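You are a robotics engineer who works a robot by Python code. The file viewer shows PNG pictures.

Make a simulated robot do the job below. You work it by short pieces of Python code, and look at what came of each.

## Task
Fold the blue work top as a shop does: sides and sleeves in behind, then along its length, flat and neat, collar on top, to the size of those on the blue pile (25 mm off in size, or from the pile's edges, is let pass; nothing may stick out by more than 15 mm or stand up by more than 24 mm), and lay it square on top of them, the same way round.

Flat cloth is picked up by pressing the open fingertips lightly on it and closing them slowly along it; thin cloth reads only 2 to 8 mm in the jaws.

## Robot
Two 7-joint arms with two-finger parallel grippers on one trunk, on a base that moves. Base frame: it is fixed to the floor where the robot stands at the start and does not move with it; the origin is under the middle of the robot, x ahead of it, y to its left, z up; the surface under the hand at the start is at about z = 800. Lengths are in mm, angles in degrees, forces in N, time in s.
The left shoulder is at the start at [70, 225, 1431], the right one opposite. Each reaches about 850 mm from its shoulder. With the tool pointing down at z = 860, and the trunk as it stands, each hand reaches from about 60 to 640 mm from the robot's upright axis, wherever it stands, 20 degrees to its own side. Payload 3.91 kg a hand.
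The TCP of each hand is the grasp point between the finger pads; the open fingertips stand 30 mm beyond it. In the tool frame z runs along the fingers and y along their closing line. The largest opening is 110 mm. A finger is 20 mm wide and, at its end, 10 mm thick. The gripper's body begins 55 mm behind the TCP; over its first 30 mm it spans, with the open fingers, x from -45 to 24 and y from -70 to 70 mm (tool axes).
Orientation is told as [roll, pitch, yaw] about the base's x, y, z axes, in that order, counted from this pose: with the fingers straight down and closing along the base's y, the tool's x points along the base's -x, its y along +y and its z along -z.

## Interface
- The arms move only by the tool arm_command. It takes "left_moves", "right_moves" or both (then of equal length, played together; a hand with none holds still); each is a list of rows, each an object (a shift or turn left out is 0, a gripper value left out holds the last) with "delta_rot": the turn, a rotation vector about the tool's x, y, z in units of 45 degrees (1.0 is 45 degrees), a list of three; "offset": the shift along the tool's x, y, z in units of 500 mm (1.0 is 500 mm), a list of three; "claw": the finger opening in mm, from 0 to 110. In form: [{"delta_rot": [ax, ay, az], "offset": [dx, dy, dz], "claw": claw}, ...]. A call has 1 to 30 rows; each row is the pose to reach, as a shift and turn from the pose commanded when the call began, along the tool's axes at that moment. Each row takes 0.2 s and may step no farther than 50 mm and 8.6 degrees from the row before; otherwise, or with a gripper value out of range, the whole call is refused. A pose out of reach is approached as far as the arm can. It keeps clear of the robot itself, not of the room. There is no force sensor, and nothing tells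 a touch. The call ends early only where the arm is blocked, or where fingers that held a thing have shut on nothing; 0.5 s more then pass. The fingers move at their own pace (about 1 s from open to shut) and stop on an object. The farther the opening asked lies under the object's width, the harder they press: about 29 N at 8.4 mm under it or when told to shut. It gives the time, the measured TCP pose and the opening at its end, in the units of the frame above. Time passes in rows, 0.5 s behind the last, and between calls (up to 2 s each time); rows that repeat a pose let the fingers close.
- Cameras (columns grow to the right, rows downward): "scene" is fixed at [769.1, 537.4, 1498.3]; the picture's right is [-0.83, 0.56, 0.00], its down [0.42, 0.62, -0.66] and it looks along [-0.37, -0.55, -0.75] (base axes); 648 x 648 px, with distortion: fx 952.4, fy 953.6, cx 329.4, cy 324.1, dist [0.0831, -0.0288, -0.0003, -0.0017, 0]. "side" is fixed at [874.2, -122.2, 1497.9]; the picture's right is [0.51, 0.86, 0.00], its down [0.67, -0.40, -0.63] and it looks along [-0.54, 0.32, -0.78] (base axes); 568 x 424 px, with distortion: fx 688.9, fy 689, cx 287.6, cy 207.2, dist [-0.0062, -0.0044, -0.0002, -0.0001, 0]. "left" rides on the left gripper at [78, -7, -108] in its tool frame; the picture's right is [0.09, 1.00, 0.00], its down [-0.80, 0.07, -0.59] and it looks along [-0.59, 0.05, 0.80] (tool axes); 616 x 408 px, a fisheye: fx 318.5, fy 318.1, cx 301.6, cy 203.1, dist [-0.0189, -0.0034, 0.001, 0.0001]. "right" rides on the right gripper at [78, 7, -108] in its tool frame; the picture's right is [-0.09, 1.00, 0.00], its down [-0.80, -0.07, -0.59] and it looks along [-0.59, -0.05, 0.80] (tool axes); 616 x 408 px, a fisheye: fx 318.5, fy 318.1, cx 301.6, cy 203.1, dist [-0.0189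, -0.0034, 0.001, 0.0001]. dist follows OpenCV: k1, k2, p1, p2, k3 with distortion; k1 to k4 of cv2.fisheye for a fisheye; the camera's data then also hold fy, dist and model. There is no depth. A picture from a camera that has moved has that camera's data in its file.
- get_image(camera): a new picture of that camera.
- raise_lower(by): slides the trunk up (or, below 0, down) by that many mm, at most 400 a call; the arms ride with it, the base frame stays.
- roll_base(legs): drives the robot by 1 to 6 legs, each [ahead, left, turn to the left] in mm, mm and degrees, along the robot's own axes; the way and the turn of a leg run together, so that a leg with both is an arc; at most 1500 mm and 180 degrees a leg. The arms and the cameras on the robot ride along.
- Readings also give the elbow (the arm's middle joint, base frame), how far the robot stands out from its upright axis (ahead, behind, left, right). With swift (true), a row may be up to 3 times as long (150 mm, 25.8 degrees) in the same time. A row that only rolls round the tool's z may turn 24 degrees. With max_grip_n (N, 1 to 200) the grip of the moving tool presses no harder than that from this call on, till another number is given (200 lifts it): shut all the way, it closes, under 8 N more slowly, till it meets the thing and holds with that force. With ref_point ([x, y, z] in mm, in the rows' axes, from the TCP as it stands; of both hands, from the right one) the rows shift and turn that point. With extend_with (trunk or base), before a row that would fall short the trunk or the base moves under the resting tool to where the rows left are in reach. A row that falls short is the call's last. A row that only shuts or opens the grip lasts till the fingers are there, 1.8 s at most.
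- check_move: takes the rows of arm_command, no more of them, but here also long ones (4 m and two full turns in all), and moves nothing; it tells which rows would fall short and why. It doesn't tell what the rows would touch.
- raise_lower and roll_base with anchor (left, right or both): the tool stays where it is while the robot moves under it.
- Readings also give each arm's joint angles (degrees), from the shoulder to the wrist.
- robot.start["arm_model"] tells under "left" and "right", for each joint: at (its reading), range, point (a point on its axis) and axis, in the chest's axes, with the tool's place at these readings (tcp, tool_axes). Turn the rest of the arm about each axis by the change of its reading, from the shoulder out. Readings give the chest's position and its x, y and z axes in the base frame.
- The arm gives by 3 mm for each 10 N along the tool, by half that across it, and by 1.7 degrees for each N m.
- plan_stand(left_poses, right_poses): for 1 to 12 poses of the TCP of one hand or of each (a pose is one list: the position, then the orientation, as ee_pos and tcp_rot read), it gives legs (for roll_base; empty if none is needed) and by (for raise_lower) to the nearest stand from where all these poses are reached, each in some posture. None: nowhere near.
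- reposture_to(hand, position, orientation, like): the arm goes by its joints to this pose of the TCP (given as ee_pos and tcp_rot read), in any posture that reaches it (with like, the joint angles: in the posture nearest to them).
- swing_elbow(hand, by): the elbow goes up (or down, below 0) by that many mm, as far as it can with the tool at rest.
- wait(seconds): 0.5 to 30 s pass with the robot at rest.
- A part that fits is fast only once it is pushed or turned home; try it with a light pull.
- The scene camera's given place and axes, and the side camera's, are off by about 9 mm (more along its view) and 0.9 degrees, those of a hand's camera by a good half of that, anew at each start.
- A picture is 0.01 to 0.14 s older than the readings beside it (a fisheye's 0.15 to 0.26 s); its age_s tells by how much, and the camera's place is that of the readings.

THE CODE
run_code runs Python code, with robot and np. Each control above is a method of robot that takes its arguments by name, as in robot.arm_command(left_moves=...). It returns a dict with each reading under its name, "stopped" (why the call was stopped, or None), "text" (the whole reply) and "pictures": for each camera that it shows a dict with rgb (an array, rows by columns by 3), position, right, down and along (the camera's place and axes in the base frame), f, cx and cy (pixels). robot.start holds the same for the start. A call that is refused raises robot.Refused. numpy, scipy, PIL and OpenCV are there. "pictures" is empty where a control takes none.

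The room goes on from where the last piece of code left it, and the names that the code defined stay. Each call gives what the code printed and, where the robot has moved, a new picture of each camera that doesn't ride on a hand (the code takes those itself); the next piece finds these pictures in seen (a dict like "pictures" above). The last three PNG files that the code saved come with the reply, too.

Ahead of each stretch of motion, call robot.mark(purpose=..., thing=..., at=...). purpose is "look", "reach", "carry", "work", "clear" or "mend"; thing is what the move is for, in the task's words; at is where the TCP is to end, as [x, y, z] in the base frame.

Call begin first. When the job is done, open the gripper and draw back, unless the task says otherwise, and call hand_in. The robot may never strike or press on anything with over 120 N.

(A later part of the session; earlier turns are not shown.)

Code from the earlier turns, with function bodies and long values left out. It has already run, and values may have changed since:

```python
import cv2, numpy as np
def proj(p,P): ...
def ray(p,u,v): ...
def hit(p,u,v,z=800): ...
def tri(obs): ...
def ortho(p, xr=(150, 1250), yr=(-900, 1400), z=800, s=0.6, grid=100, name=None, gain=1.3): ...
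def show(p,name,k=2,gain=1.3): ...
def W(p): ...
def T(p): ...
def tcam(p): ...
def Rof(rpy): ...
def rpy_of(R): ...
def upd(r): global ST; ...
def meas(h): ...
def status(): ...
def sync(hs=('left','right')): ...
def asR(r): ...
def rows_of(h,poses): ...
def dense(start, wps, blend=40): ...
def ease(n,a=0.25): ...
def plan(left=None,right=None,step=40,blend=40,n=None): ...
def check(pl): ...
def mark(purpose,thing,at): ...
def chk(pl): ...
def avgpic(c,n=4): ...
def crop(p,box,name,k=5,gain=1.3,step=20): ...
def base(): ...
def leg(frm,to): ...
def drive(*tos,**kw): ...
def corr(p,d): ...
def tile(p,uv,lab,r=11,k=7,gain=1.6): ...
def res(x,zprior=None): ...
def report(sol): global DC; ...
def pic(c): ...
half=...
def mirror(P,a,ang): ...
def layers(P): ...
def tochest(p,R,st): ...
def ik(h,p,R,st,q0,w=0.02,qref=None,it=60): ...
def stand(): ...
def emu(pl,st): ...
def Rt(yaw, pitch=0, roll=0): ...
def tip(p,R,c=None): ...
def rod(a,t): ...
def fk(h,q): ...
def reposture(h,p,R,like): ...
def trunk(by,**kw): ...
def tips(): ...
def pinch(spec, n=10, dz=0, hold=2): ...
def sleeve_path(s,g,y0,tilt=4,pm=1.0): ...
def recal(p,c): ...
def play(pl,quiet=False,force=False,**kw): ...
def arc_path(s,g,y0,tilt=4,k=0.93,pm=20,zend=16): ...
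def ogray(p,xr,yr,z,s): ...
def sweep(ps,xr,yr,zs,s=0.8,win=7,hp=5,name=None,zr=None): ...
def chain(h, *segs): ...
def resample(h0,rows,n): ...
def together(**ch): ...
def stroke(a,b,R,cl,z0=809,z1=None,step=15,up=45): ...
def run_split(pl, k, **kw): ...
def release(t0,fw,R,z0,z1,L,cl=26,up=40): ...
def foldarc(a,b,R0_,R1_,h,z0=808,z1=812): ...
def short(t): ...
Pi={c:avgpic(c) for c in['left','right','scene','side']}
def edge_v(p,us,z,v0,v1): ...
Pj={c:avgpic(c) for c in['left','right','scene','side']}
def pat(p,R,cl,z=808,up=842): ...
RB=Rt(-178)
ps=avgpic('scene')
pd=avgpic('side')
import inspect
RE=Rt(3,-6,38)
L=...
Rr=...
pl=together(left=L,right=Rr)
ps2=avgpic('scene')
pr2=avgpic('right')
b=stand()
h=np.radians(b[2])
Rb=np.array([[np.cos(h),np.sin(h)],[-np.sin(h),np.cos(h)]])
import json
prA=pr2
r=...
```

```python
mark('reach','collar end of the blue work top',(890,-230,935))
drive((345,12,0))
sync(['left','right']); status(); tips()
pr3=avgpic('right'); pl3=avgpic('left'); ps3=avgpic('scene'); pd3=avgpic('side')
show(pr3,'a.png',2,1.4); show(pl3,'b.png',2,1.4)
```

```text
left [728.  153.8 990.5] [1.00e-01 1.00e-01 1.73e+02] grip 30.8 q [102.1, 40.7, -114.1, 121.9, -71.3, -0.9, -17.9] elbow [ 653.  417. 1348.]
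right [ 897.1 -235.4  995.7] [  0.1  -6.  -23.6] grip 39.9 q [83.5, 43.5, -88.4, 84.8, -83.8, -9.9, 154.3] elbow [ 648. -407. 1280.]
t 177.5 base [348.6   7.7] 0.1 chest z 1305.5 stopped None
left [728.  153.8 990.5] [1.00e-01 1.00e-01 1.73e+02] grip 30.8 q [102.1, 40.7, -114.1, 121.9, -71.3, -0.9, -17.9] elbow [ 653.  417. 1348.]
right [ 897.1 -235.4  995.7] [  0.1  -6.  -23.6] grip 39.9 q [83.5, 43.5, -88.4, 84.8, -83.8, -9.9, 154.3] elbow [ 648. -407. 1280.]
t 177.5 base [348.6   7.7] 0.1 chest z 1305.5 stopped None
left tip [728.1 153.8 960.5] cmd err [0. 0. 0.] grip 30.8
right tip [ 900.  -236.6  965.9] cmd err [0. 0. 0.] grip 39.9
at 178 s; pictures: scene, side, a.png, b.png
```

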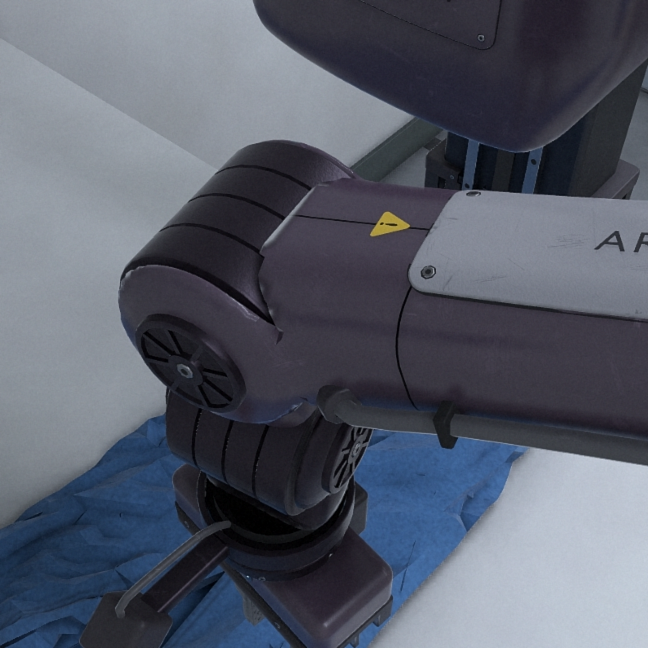

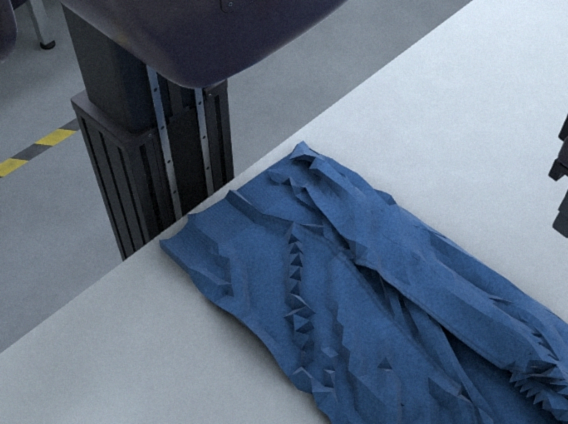

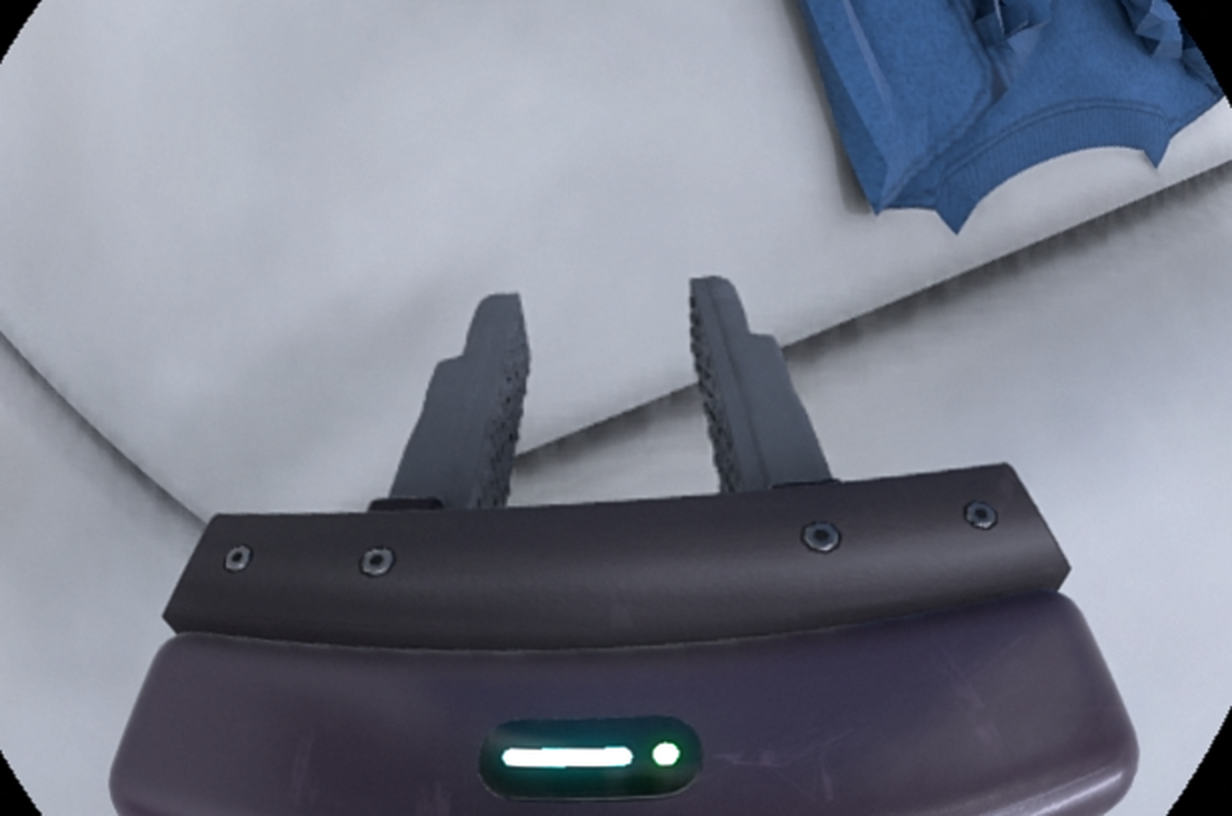

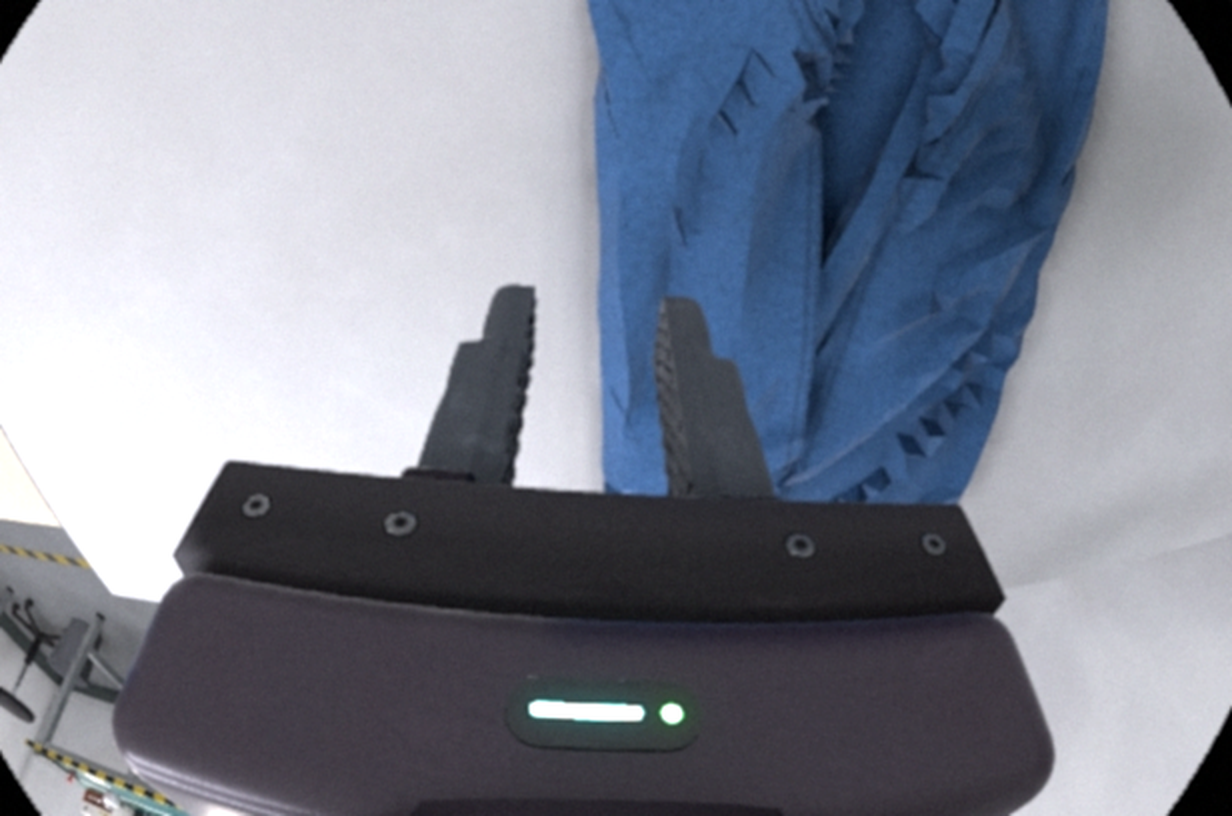

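```python
mark('reach','shoulders of the blue work top',(900,150,945))
trunk(-55)
sync(['left','right'])
RL=Rt(-68,-12); RR=Rt(68,-12)
pl=plan(left=[tip((800,165,915),Rt(-128,-4),45),tip((880,150,915),RL,45)],right=[tip((890,-185,915),Rt(20,-8),45),tip((880,-130,915),RR,45)],step=40,blend=40)
print(chk(pl))
play(pl)
tips()
pr3=avgpic('right'); pl3=avgpic('left'); ps3=avgpic('scene'); pd3=avgpic('side')
show(pr3,'a.png',2,1.4); show(pl3,'b.png',2,1.4)
r=sweep([pr3,pl3],(700,1060),(-150,170),np.arange(798,870,1.0),s=2.6,win=9,hp=7,name='c.png')
```

```text
left [727.6 154.1 936.1] [  0.2   0.2 173. ] grip 30.8 q [102.0, 40.8, -114.1, 121.8, -71.3, -1.0, -18.0] elbow [ 653.  417. 1293.]
right [ 896.8 -235.2  941.3] [  0.1  -6.  -23.6] grip 39.9 q [83.5, 43.5, -88.5, 84.7, -83.7, -10.0, 154.2] elbow [ 648. -407. 1226.]
t 178.8 base [348.5   7.8] 0.1 chest z 1251.5 stopped None
every row is in reach
left [878.5 156.2 943.3] [ -0.1 -11.7 -68.1] grip 44.8 q [94.1, 39.4, -104.5, 92.5, -66.4, 5.5, 75.6] elbow [ 661.  411. 1264.]
right [ 877.9 -135.7  943.6] [ -0. -12.  68.] grip 42.9 q [97.1, 39.1, -108.9, 93.5, -63.4, 7.2, 77.3] elbow [ 662. -390. 1276.]
t 183.7 base [348.5   7.8] 0.1 chest z 1251.6 stopped None
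left tip [880.7 150.5 913.9] cmd err [ 0.8  0.4 -1. ] grip 44.8
right tip [ 880.2 -130.   914.3] cmd err [ 0.2  0.  -0.7] grip 42.9
at 184 s; pictures: scene, side, a.png, b.png, c.png
```

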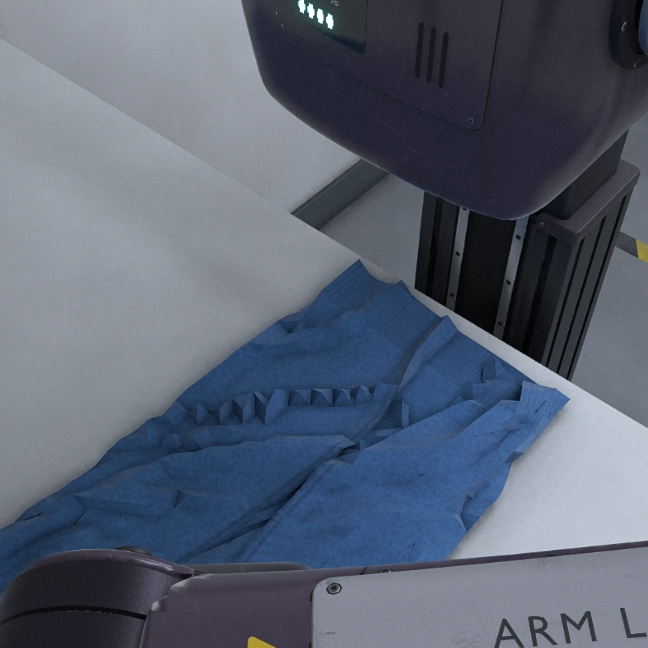

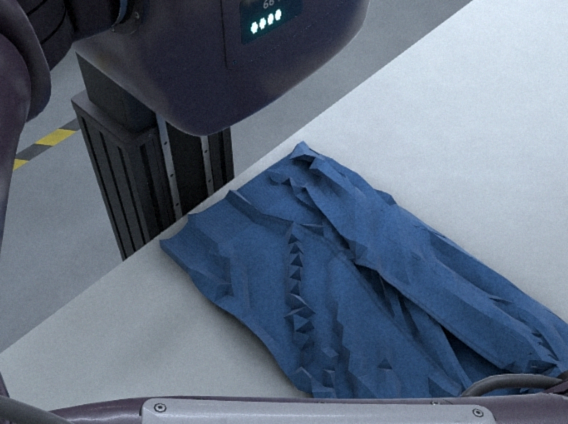

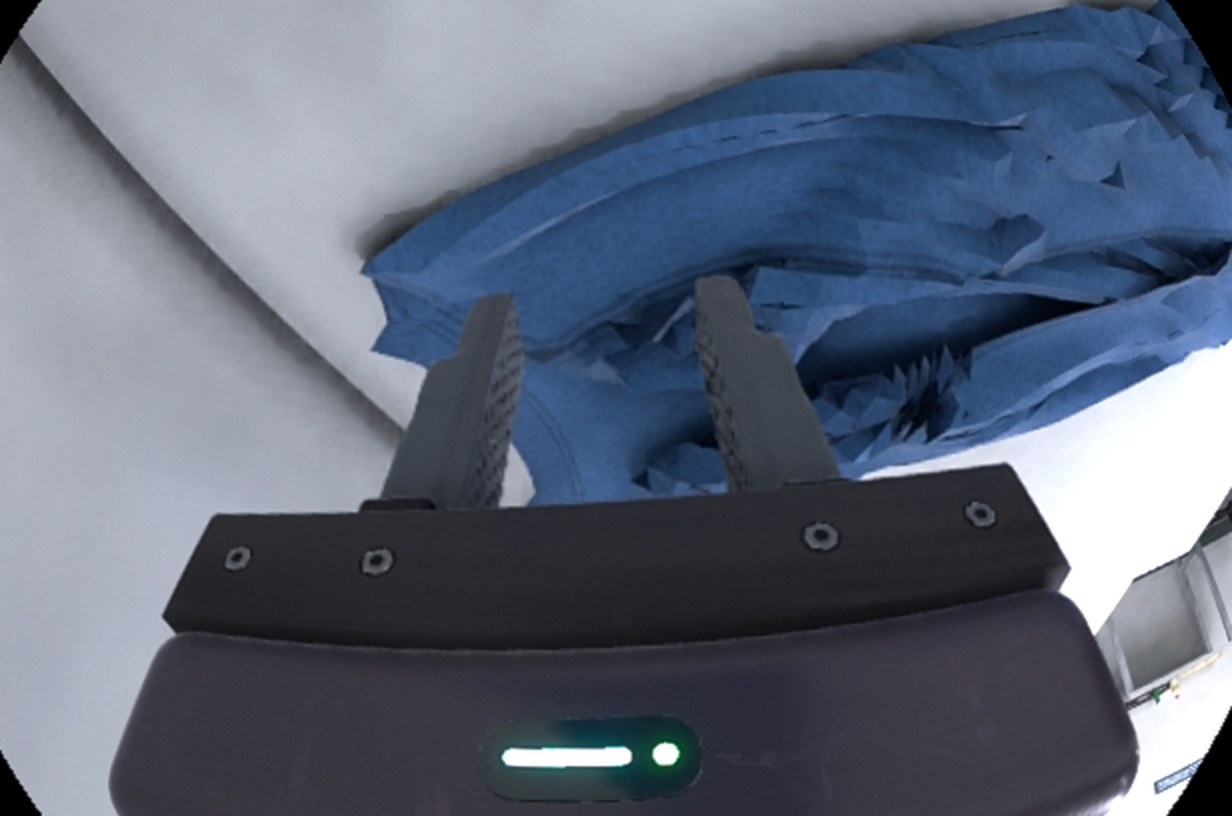

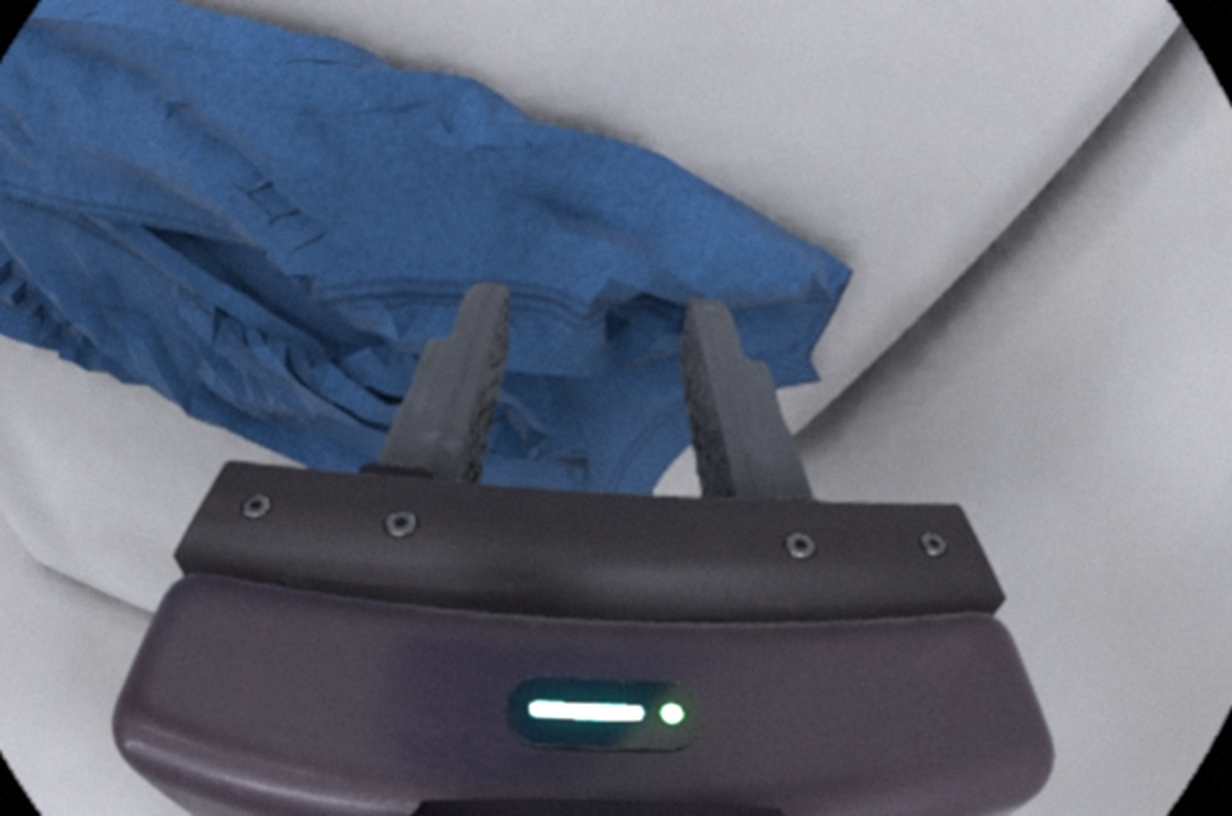

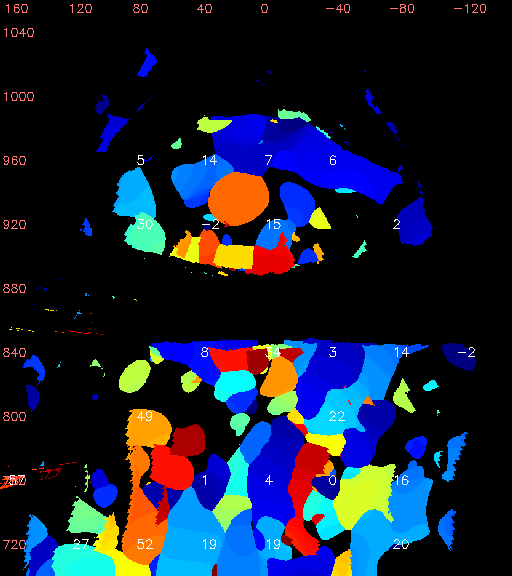

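```python
r1=sweep([prA,pr3],(760,1040),(-150,60),np.arange(798,870,1.0),s=3.2,win=9,hp=7,name='a.png')
r2=sweep([prA,pl3],(760,1040),(-30,180),np.arange(798,870,1.0),s=3.2,win=9,hp=7,name='b.png')
from PIL import Image
A=[ortho(p,(740,1050),(-20,190),z,2,50,None,1.6) for p,z in [(prA,835),(pl3,835),(pd3,835)]]
print([getattr(a,'shape',type(a)) for a in A])
try:
    Image.fromarray(np.hstack([np.asarray(a) for a in A])).save('c.png')
except Exception as e: print(e)
```

```text
[(620, 420, 3), (620, 420, 3), (620, 420, 3)]
at 184 s; pictures: a.png, b.png, c.png
```

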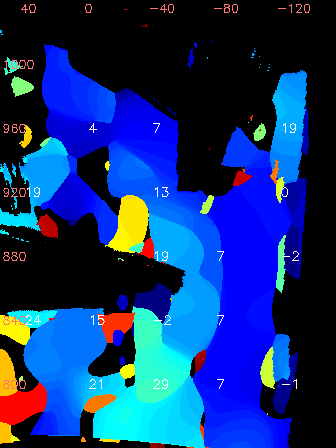

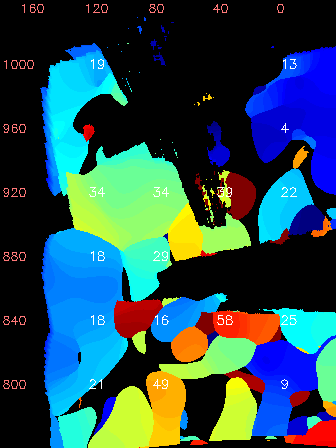

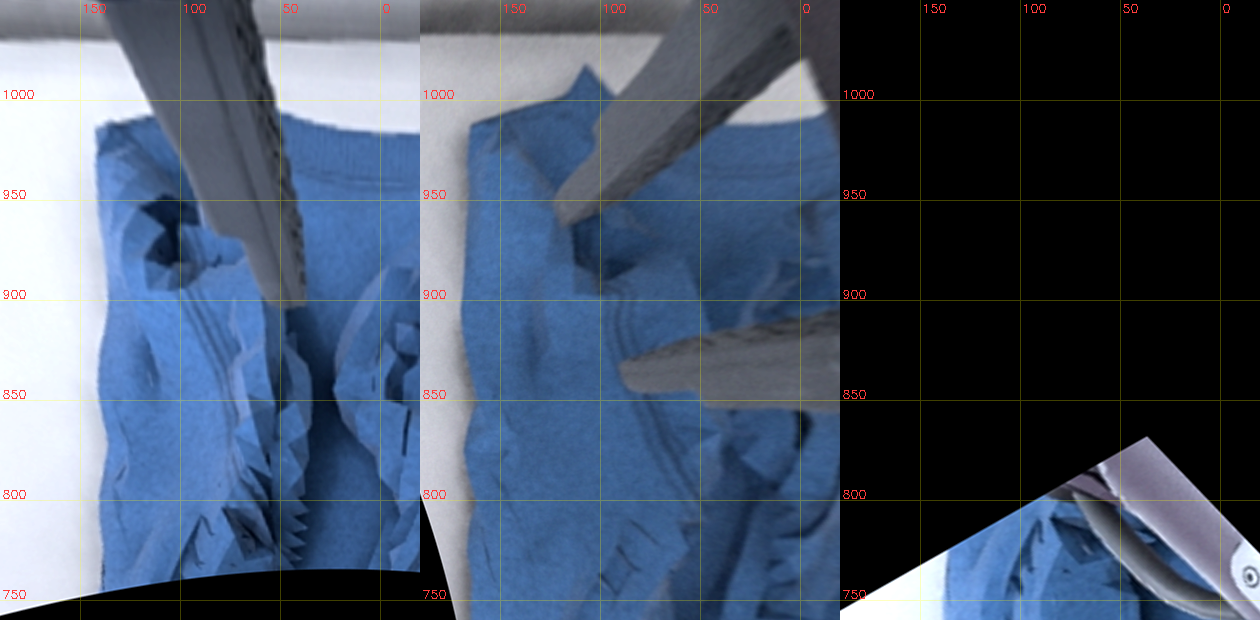

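```python
print('half',np.round(np.array(half)).tolist())
for nme in ['P0','P1','P2','P3','Pi','Pj','Pk','Pl','Pm','Pn','Po','Pp','Pq']:
    x=globals()[nme]; print(nme,type(x), list(x.keys()) if isinstance(x,dict) else '')
```

```text
half [[360, 241], [414, 245], [500, 278], [743, 278], [517, 642], [580, 691], [884, 413], [940, 335], [975, 283], [993, 238], [1040, 93], [1062, 82], [1040, 60], [1030, 0]]
P0 <class 'dict'> ['left', 'right', 'scene', 'side']
P1 <class 'dict'> ['left', 'right', 'scene', 'side']
P2 <class 'dict'> ['left', 'right']
P3 <class 'dict'> ['right']
Pi <class 'dict'> ['left', 'right', 'scene', 'side']
Pj <class 'dict'> ['left', 'right', 'scene', 'side']
Pk <class 'dict'> ['left', 'right', 'scene', 'side']
Pl <class 'dict'> ['right']
Pm <class 'dict'> ['left', 'right']
Pn <class 'dict'> ['left', 'right']
Po <class 'dict'> ['left', 'scene', 'side']
Pp <class 'dict'> ['left', 'scene', 'side']
Pq <class 'dict'> ['left', 'side']
at 184 s; pictures: none, as the robot has not moved
```

```python
ims=[]
for nme in ['Pe','Pf','Pg','Ph']:
    x=globals()[nme]
    print(nme,list(x.keys()))
    if 'scene' in x: ims.append(ortho(x['scene'],(330,800),(-280,250),806,1.3,50,None,1.5))
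Image.fromarray(np.vstack([np.hstack(ims[:2]),np.hstack((ims[2:]+ims)[:2])])).save('a.png')
ims=[ortho(x[c],(330,800),(-280,250),806,1.3,50,None,1.5) for x in (Pi,Pj) for c in ('scene','side')]
Image.fromarray(np.vstack([np.hstack(ims[:2]),np.hstack(ims[2:])])).save('b.png')
ims=[ortho(p,(330,680),(-130,190),812,2.3,50,None,1.6) for p in (ps3,pd3)]
Image.fromarray(np.hstack(ims)).save('c.png')
```

```text
Pe ['right', 'scene']
Pf ['left', 'right', 'scene', 'side']
Pg ['left', 'right', 'scene', 'side']
Ph ['left', 'right', 'scene', 'side']
at 184 s; pictures: a.png, b.png, c.png
```

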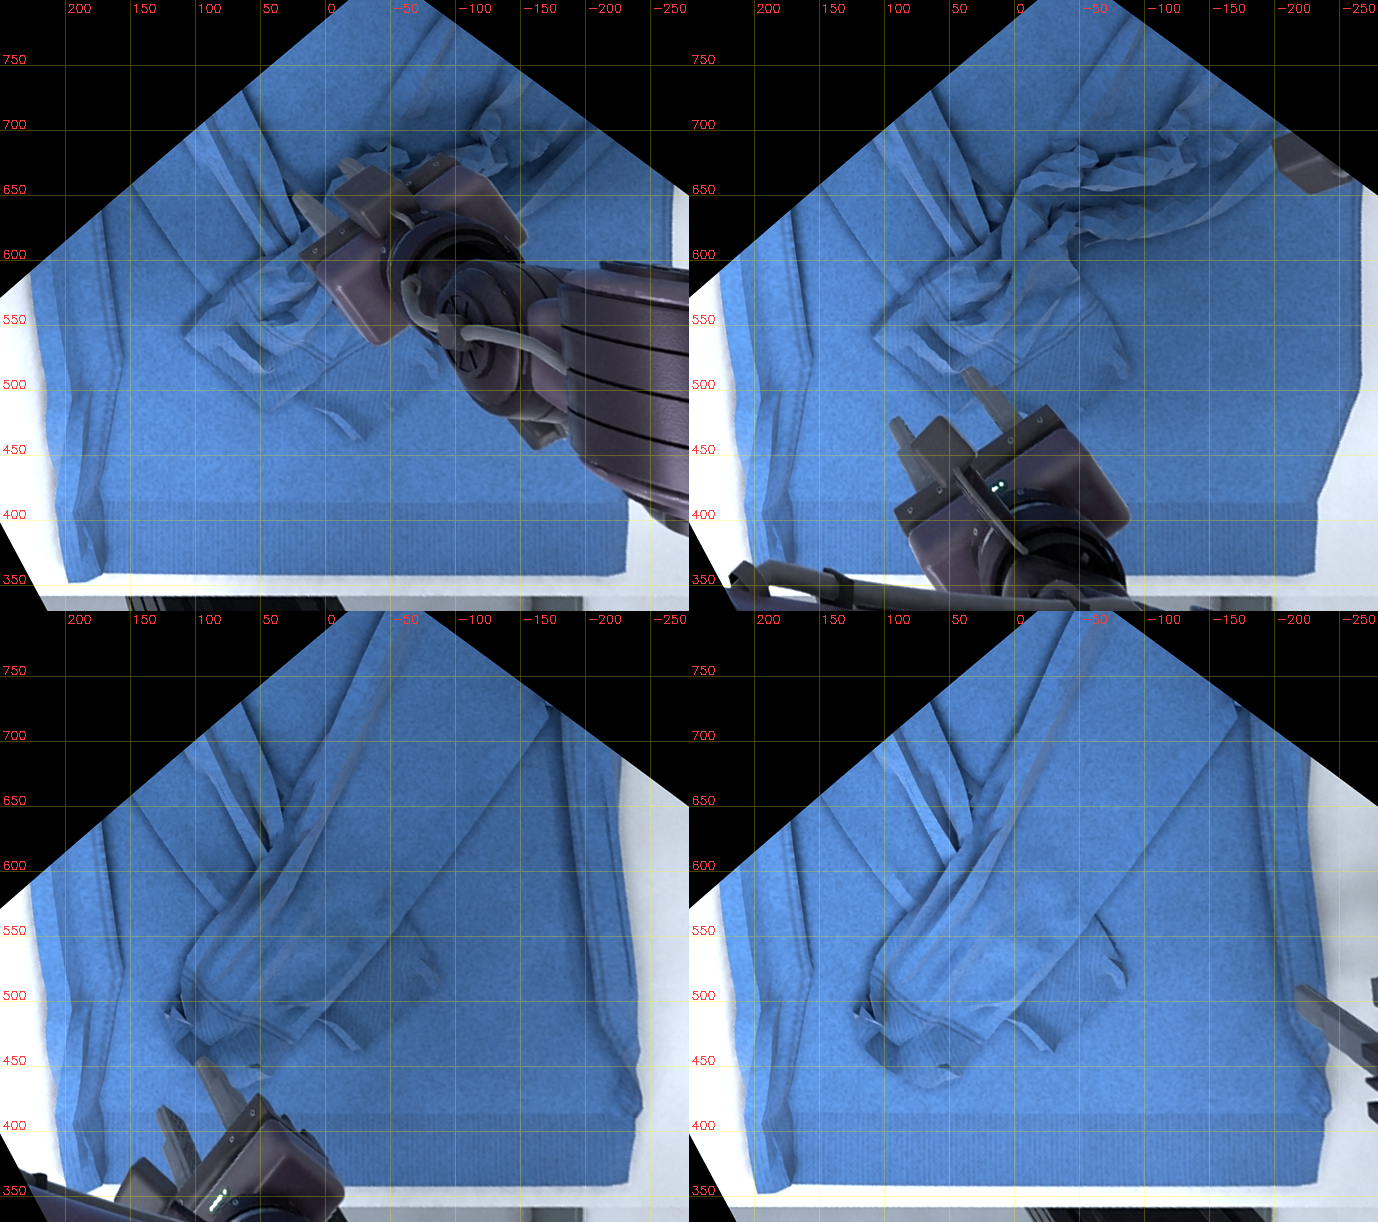

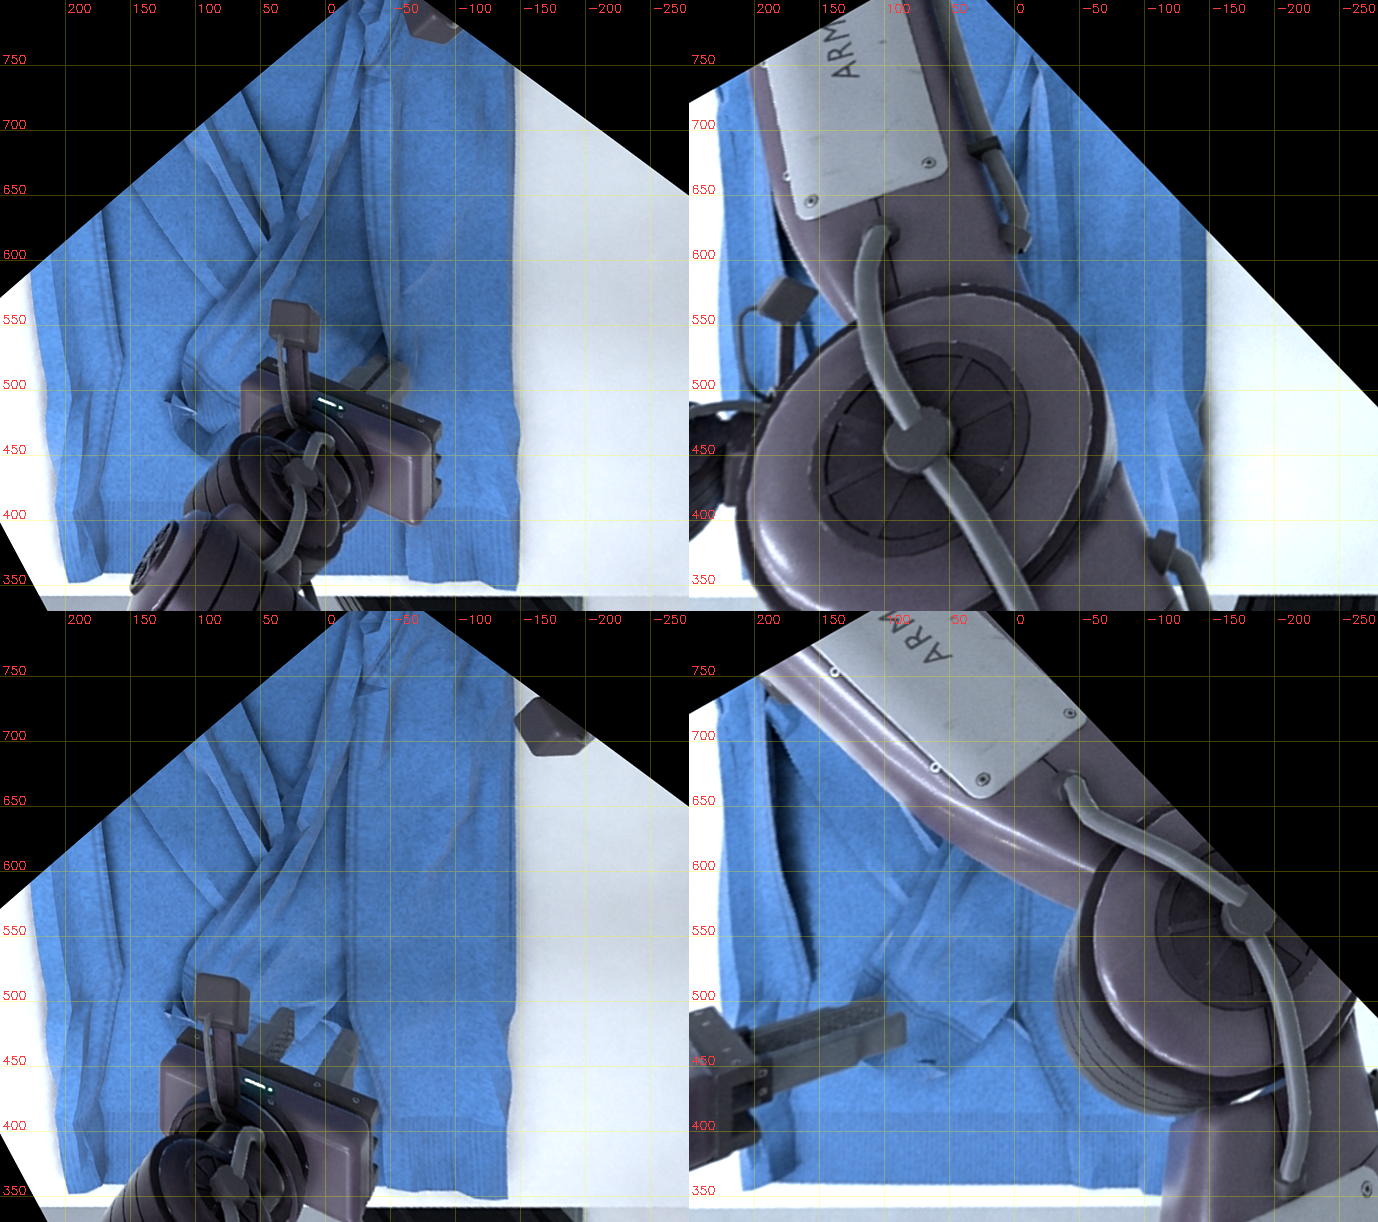

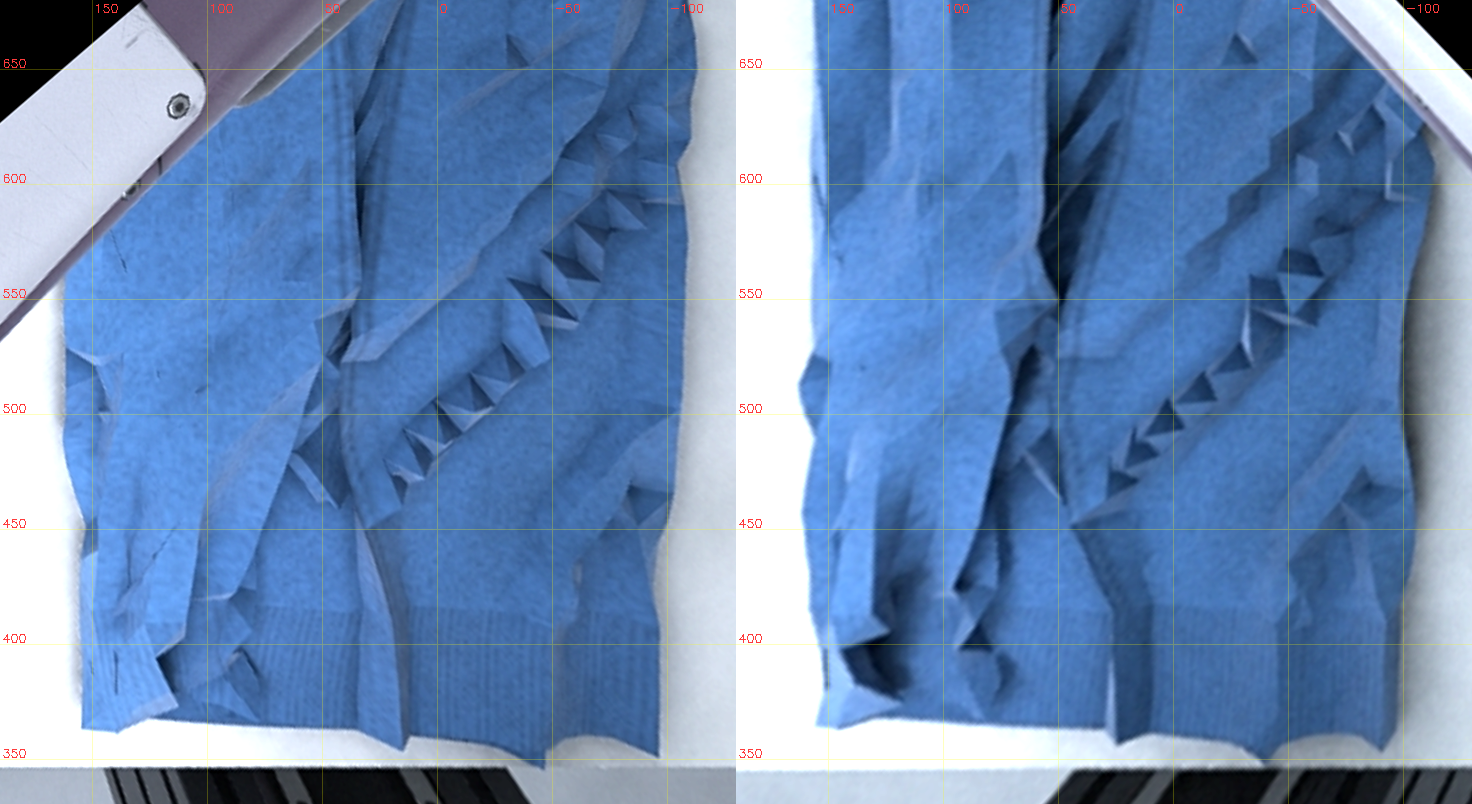

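```python
RC=Rt(-90)
for st in [(175,0,0,1251),(160,-20,0,1251),(160,-20,0,1300),(140,-30,0,1251)]:
    for P in [(470,52,850),(470,52,806),(385,40,815)]:
        w=tip(P,RC)
        r=ik('left',w[0],w[1],st,np.array([94.1, 39.4, -104.5, 120, -66.4, 5.5, 75.6]))
        print(st,P,np.round(r[0]),np.round(r[1],1),np.round(r[2][3]))
print(tri([(ps3,403,399),(pd3,299,223)]))
crop(ps3,(370,370,450,450),'a.png',11,1.7,step=10)
crop(pd3,(280,190,360,260),'b.png',11,1.7,step=10)
```

```text
(175, 0, 0, 1251) (470, 52, 850) [  87.   21. -111.  123.  -72.  -14.  100.] 0.0 [ 537.  316. 1233.]
(175, 0, 0, 1251) (470, 52, 806) [  82.   20. -115.  117.  -68.  -19.   95.] 0.0 [ 535.  311. 1205.]
(175, 0, 0, 1251) (385, 40, 815) [  79.   12. -116.  127.  -73.  -25.  114.] 0.0 [ 541.  269. 1188.]
(160, -20, 0, 1251) (470, 52, 850) [  88.   26. -112.  123.  -71.  -13.   95.] 0.0 [ 514.  319. 1236.]
(160, -20, 0, 1251) (470, 52, 806) [  83.   24. -116.  117.  -67.  -18.   91.] 0.0 [ 513.  314. 1210.]
(160, -20, 0, 1251) (385, 40, 815) [  80.   17. -117.  128.  -71.  -25.  108.] 0.0 [ 521.  279. 1194.]
(160, -20, 0, 1300) (470, 52, 850) [  82.   24. -116.  117.  -66.  -19.   90.] 0.0 [ 513.  313. 1256.]
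(160, -20, 0, 1300) (470, 52, 806) [  77.   23. -119.  110.  -61.  -22.   85.] 0.0 [ 509.  307. 1229.]
(160, -20, 0, 1300) (385, 40, 815) [  74.   18. -121.  121.  -66.  -31.  100.] 0.0 [ 512.  281. 1211.]
(140, -30, 0, 1251) (470, 52, 850) [  89.   28. -112.  121.  -71.  -12.   91.] 0.0 [ 489.  321. 1240.]
(140, -30, 0, 1251) (470, 52, 806) [  84.   27. -116.  115.  -66.  -17.   86.] 0.0 [ 489.  314. 1214.]
(140, -30, 0, 1251) (385, 40, 815) [  81.   21. -117.  127.  -70.  -24.  103.] 0.0 [ 497.  289. 1200.]
(array([461.33874547,  45.48303198, 815.32995542]), [array([ 0.2, -0.2]), array([0.1, 0.2])])
at 184 s; pictures: a.png, b.png
```

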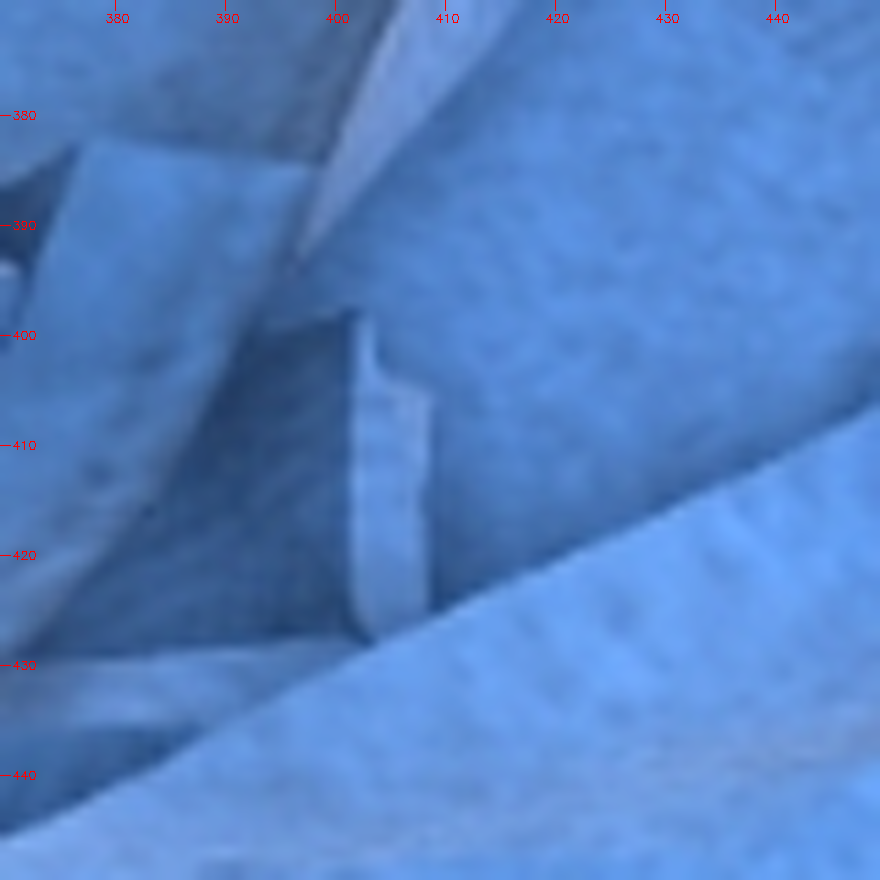

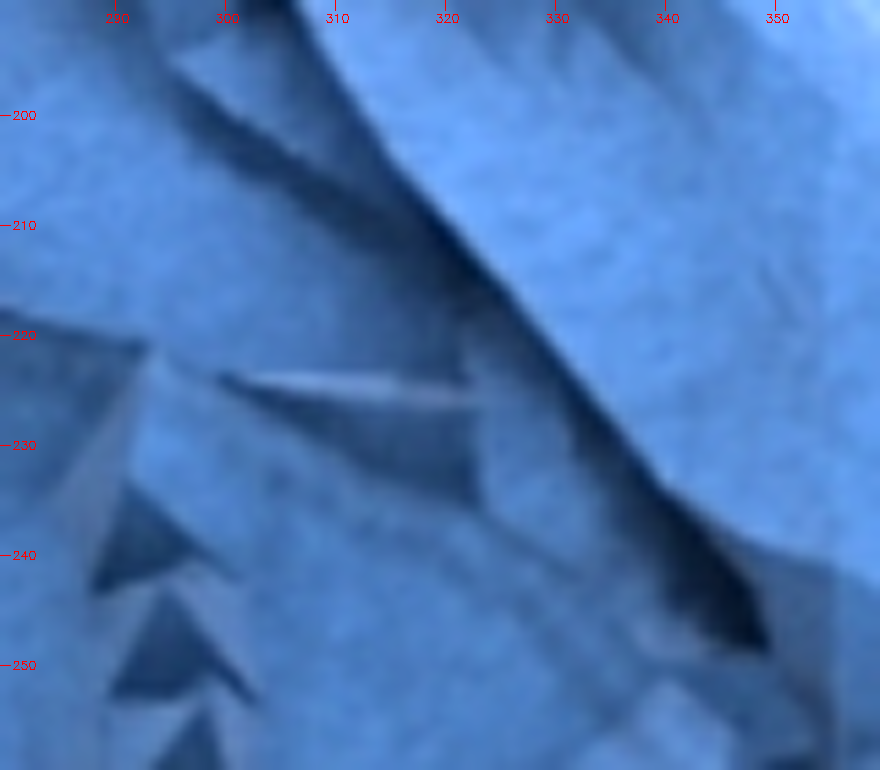

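```python
mark('mend','left sleeve of the blue work top',(463,56,870))
drive((175,0,0)); sync(['left','right'])
RC=Rt(-102)
pl=plan(left=[tip((520,70,885),Rt(-98,-2),38),tip((463.5,56,842),RC,38)],step=35,blend=40)
print(chk(pl))
play(pl); tips()
p2=avgpic('left'); ps2=avgpic('scene'); pd2=avgpic('side')
crop(p2,(200,20,420,220),'a.png',4.5,1.6)
ortho(p2,(400,540),(0,120),812,6,10,'b.png',1.7)
```

```text
left [702.9 147.2 943.8] [ -0.  -11.7 -68.3] grip 44.8 q [94.1, 39.4, -104.6, 92.4, -66.4, 5.5, 75.5] elbow [ 487.  402. 1264.]
right [ 701.7 -144.8  943.8] [ -0.  -12.   67.8] grip 42.9 q [97.1, 39.1, -108.9, 93.4, -63.4, 7.2, 77.3] elbow [ 485. -398. 1276.]
t 185.8 base [169.8   0.4] 0.0 chest z 1251.6 stopped None
every row is in reach
left [462.8  55.4 872.6] [ 1.000e-01  1.000e-01 -1.018e+02] grip 38.8 q [87.2, 21.2, -112.4, 123.1, -71.6, -15.2, 88.3] elbow [ 528.  318. 1229.]
right [ 701.8 -145.3  943.6] [  0.  -12.1  67.8] grip 42.9 q [97.2, 39.1, -108.8, 93.4, -63.5, 7.3, 77.3] elbow [ 485. -398. 1275.]
t 188.2 base [169.9   0.3] 0.0 chest z 1250.6 stopped None
left tip [462.9  55.4 842.6] cmd err [-0.7 -0.6  0.6] grip 38.8
right tip [ 704.2 -139.5  914.3] cmd err [ 0.1 -0.5 -0.2] grip 42.9
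at 188 s; pictures: scene, side, a.png, b.png
```

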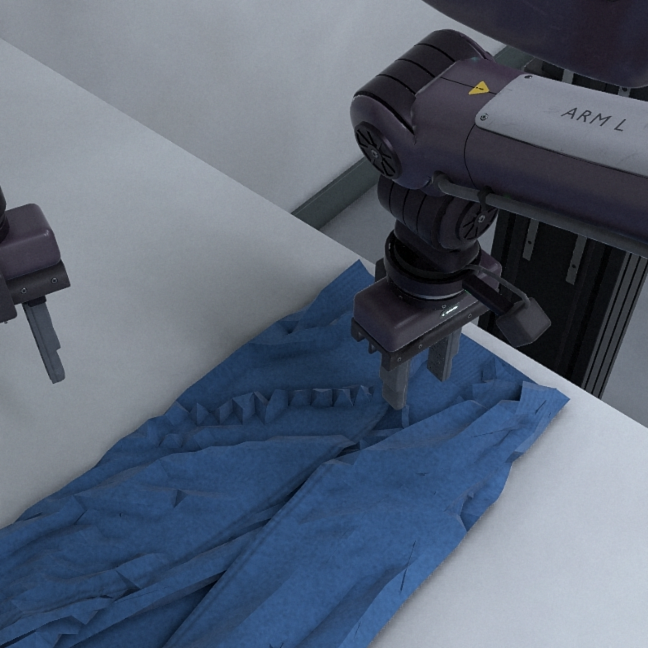

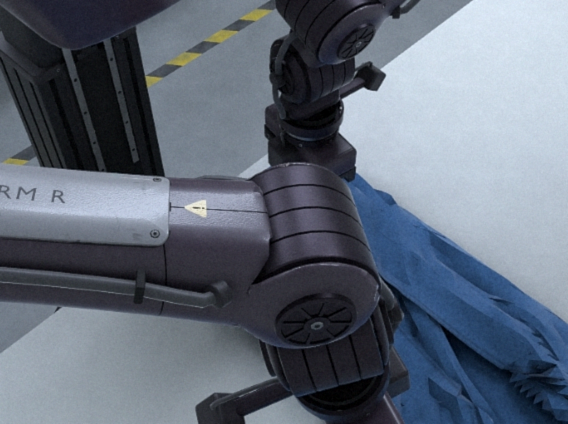

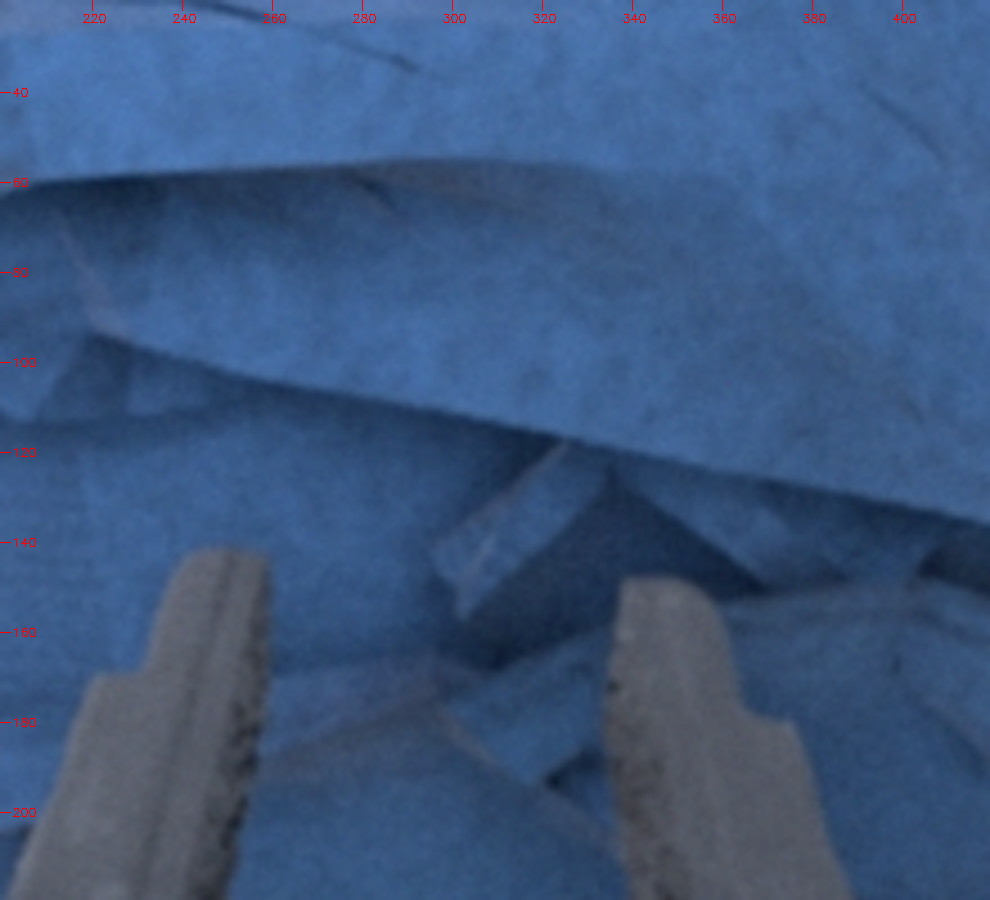

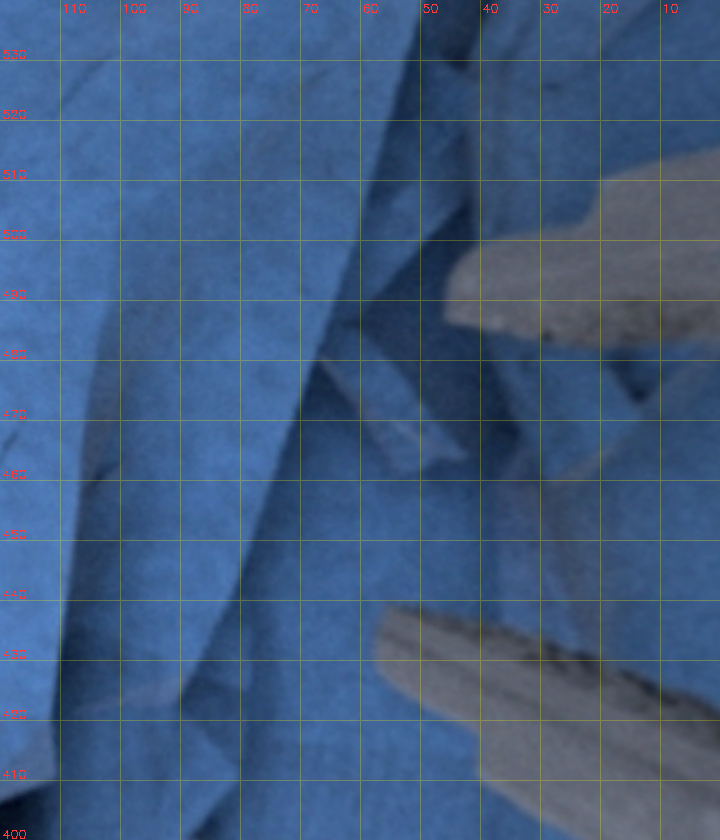

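```python
mark('mend','left sleeve of the blue work top',(482,51,837))
play(plan(left=[tip((464.5,55.5,806.5),RC,38)],step=14),quiet=True)
play(pinch({'left':+1},n=8,hold=2)); tips()
p2=avgpic('left')
crop(p2,(200,20,420,220),'a.png',4.5,1.6)
```

```text
left [480.6  51.7 836.6] [-1.000e-01  0.000e+00 -1.021e+02] grip 2.3 q [83.3, 20.3, -114.8, 115.6, -67.8, -17.3, 81.3] elbow [ 527.  313. 1209.]
right [ 701.8 -145.2  943.6] [  0.  -12.1  67.8] grip 42.9 q [97.2, 39.1, -108.8, 93.4, -63.5, 7.3, 77.3] elbow [ 485. -398. 1275.]
t 192.0 base [169.9   0.3] 0.0 chest z 1250.6 stopped None
left tip [480.6  51.7 806.6] cmd err [ 0.  -0.4  0.1] grip 2.3
right tip [ 704.2 -139.4  914.3] cmd err [ 0.1 -0.4 -0.2] grip 42.9
at 192 s; pictures: scene, side, a.png
```

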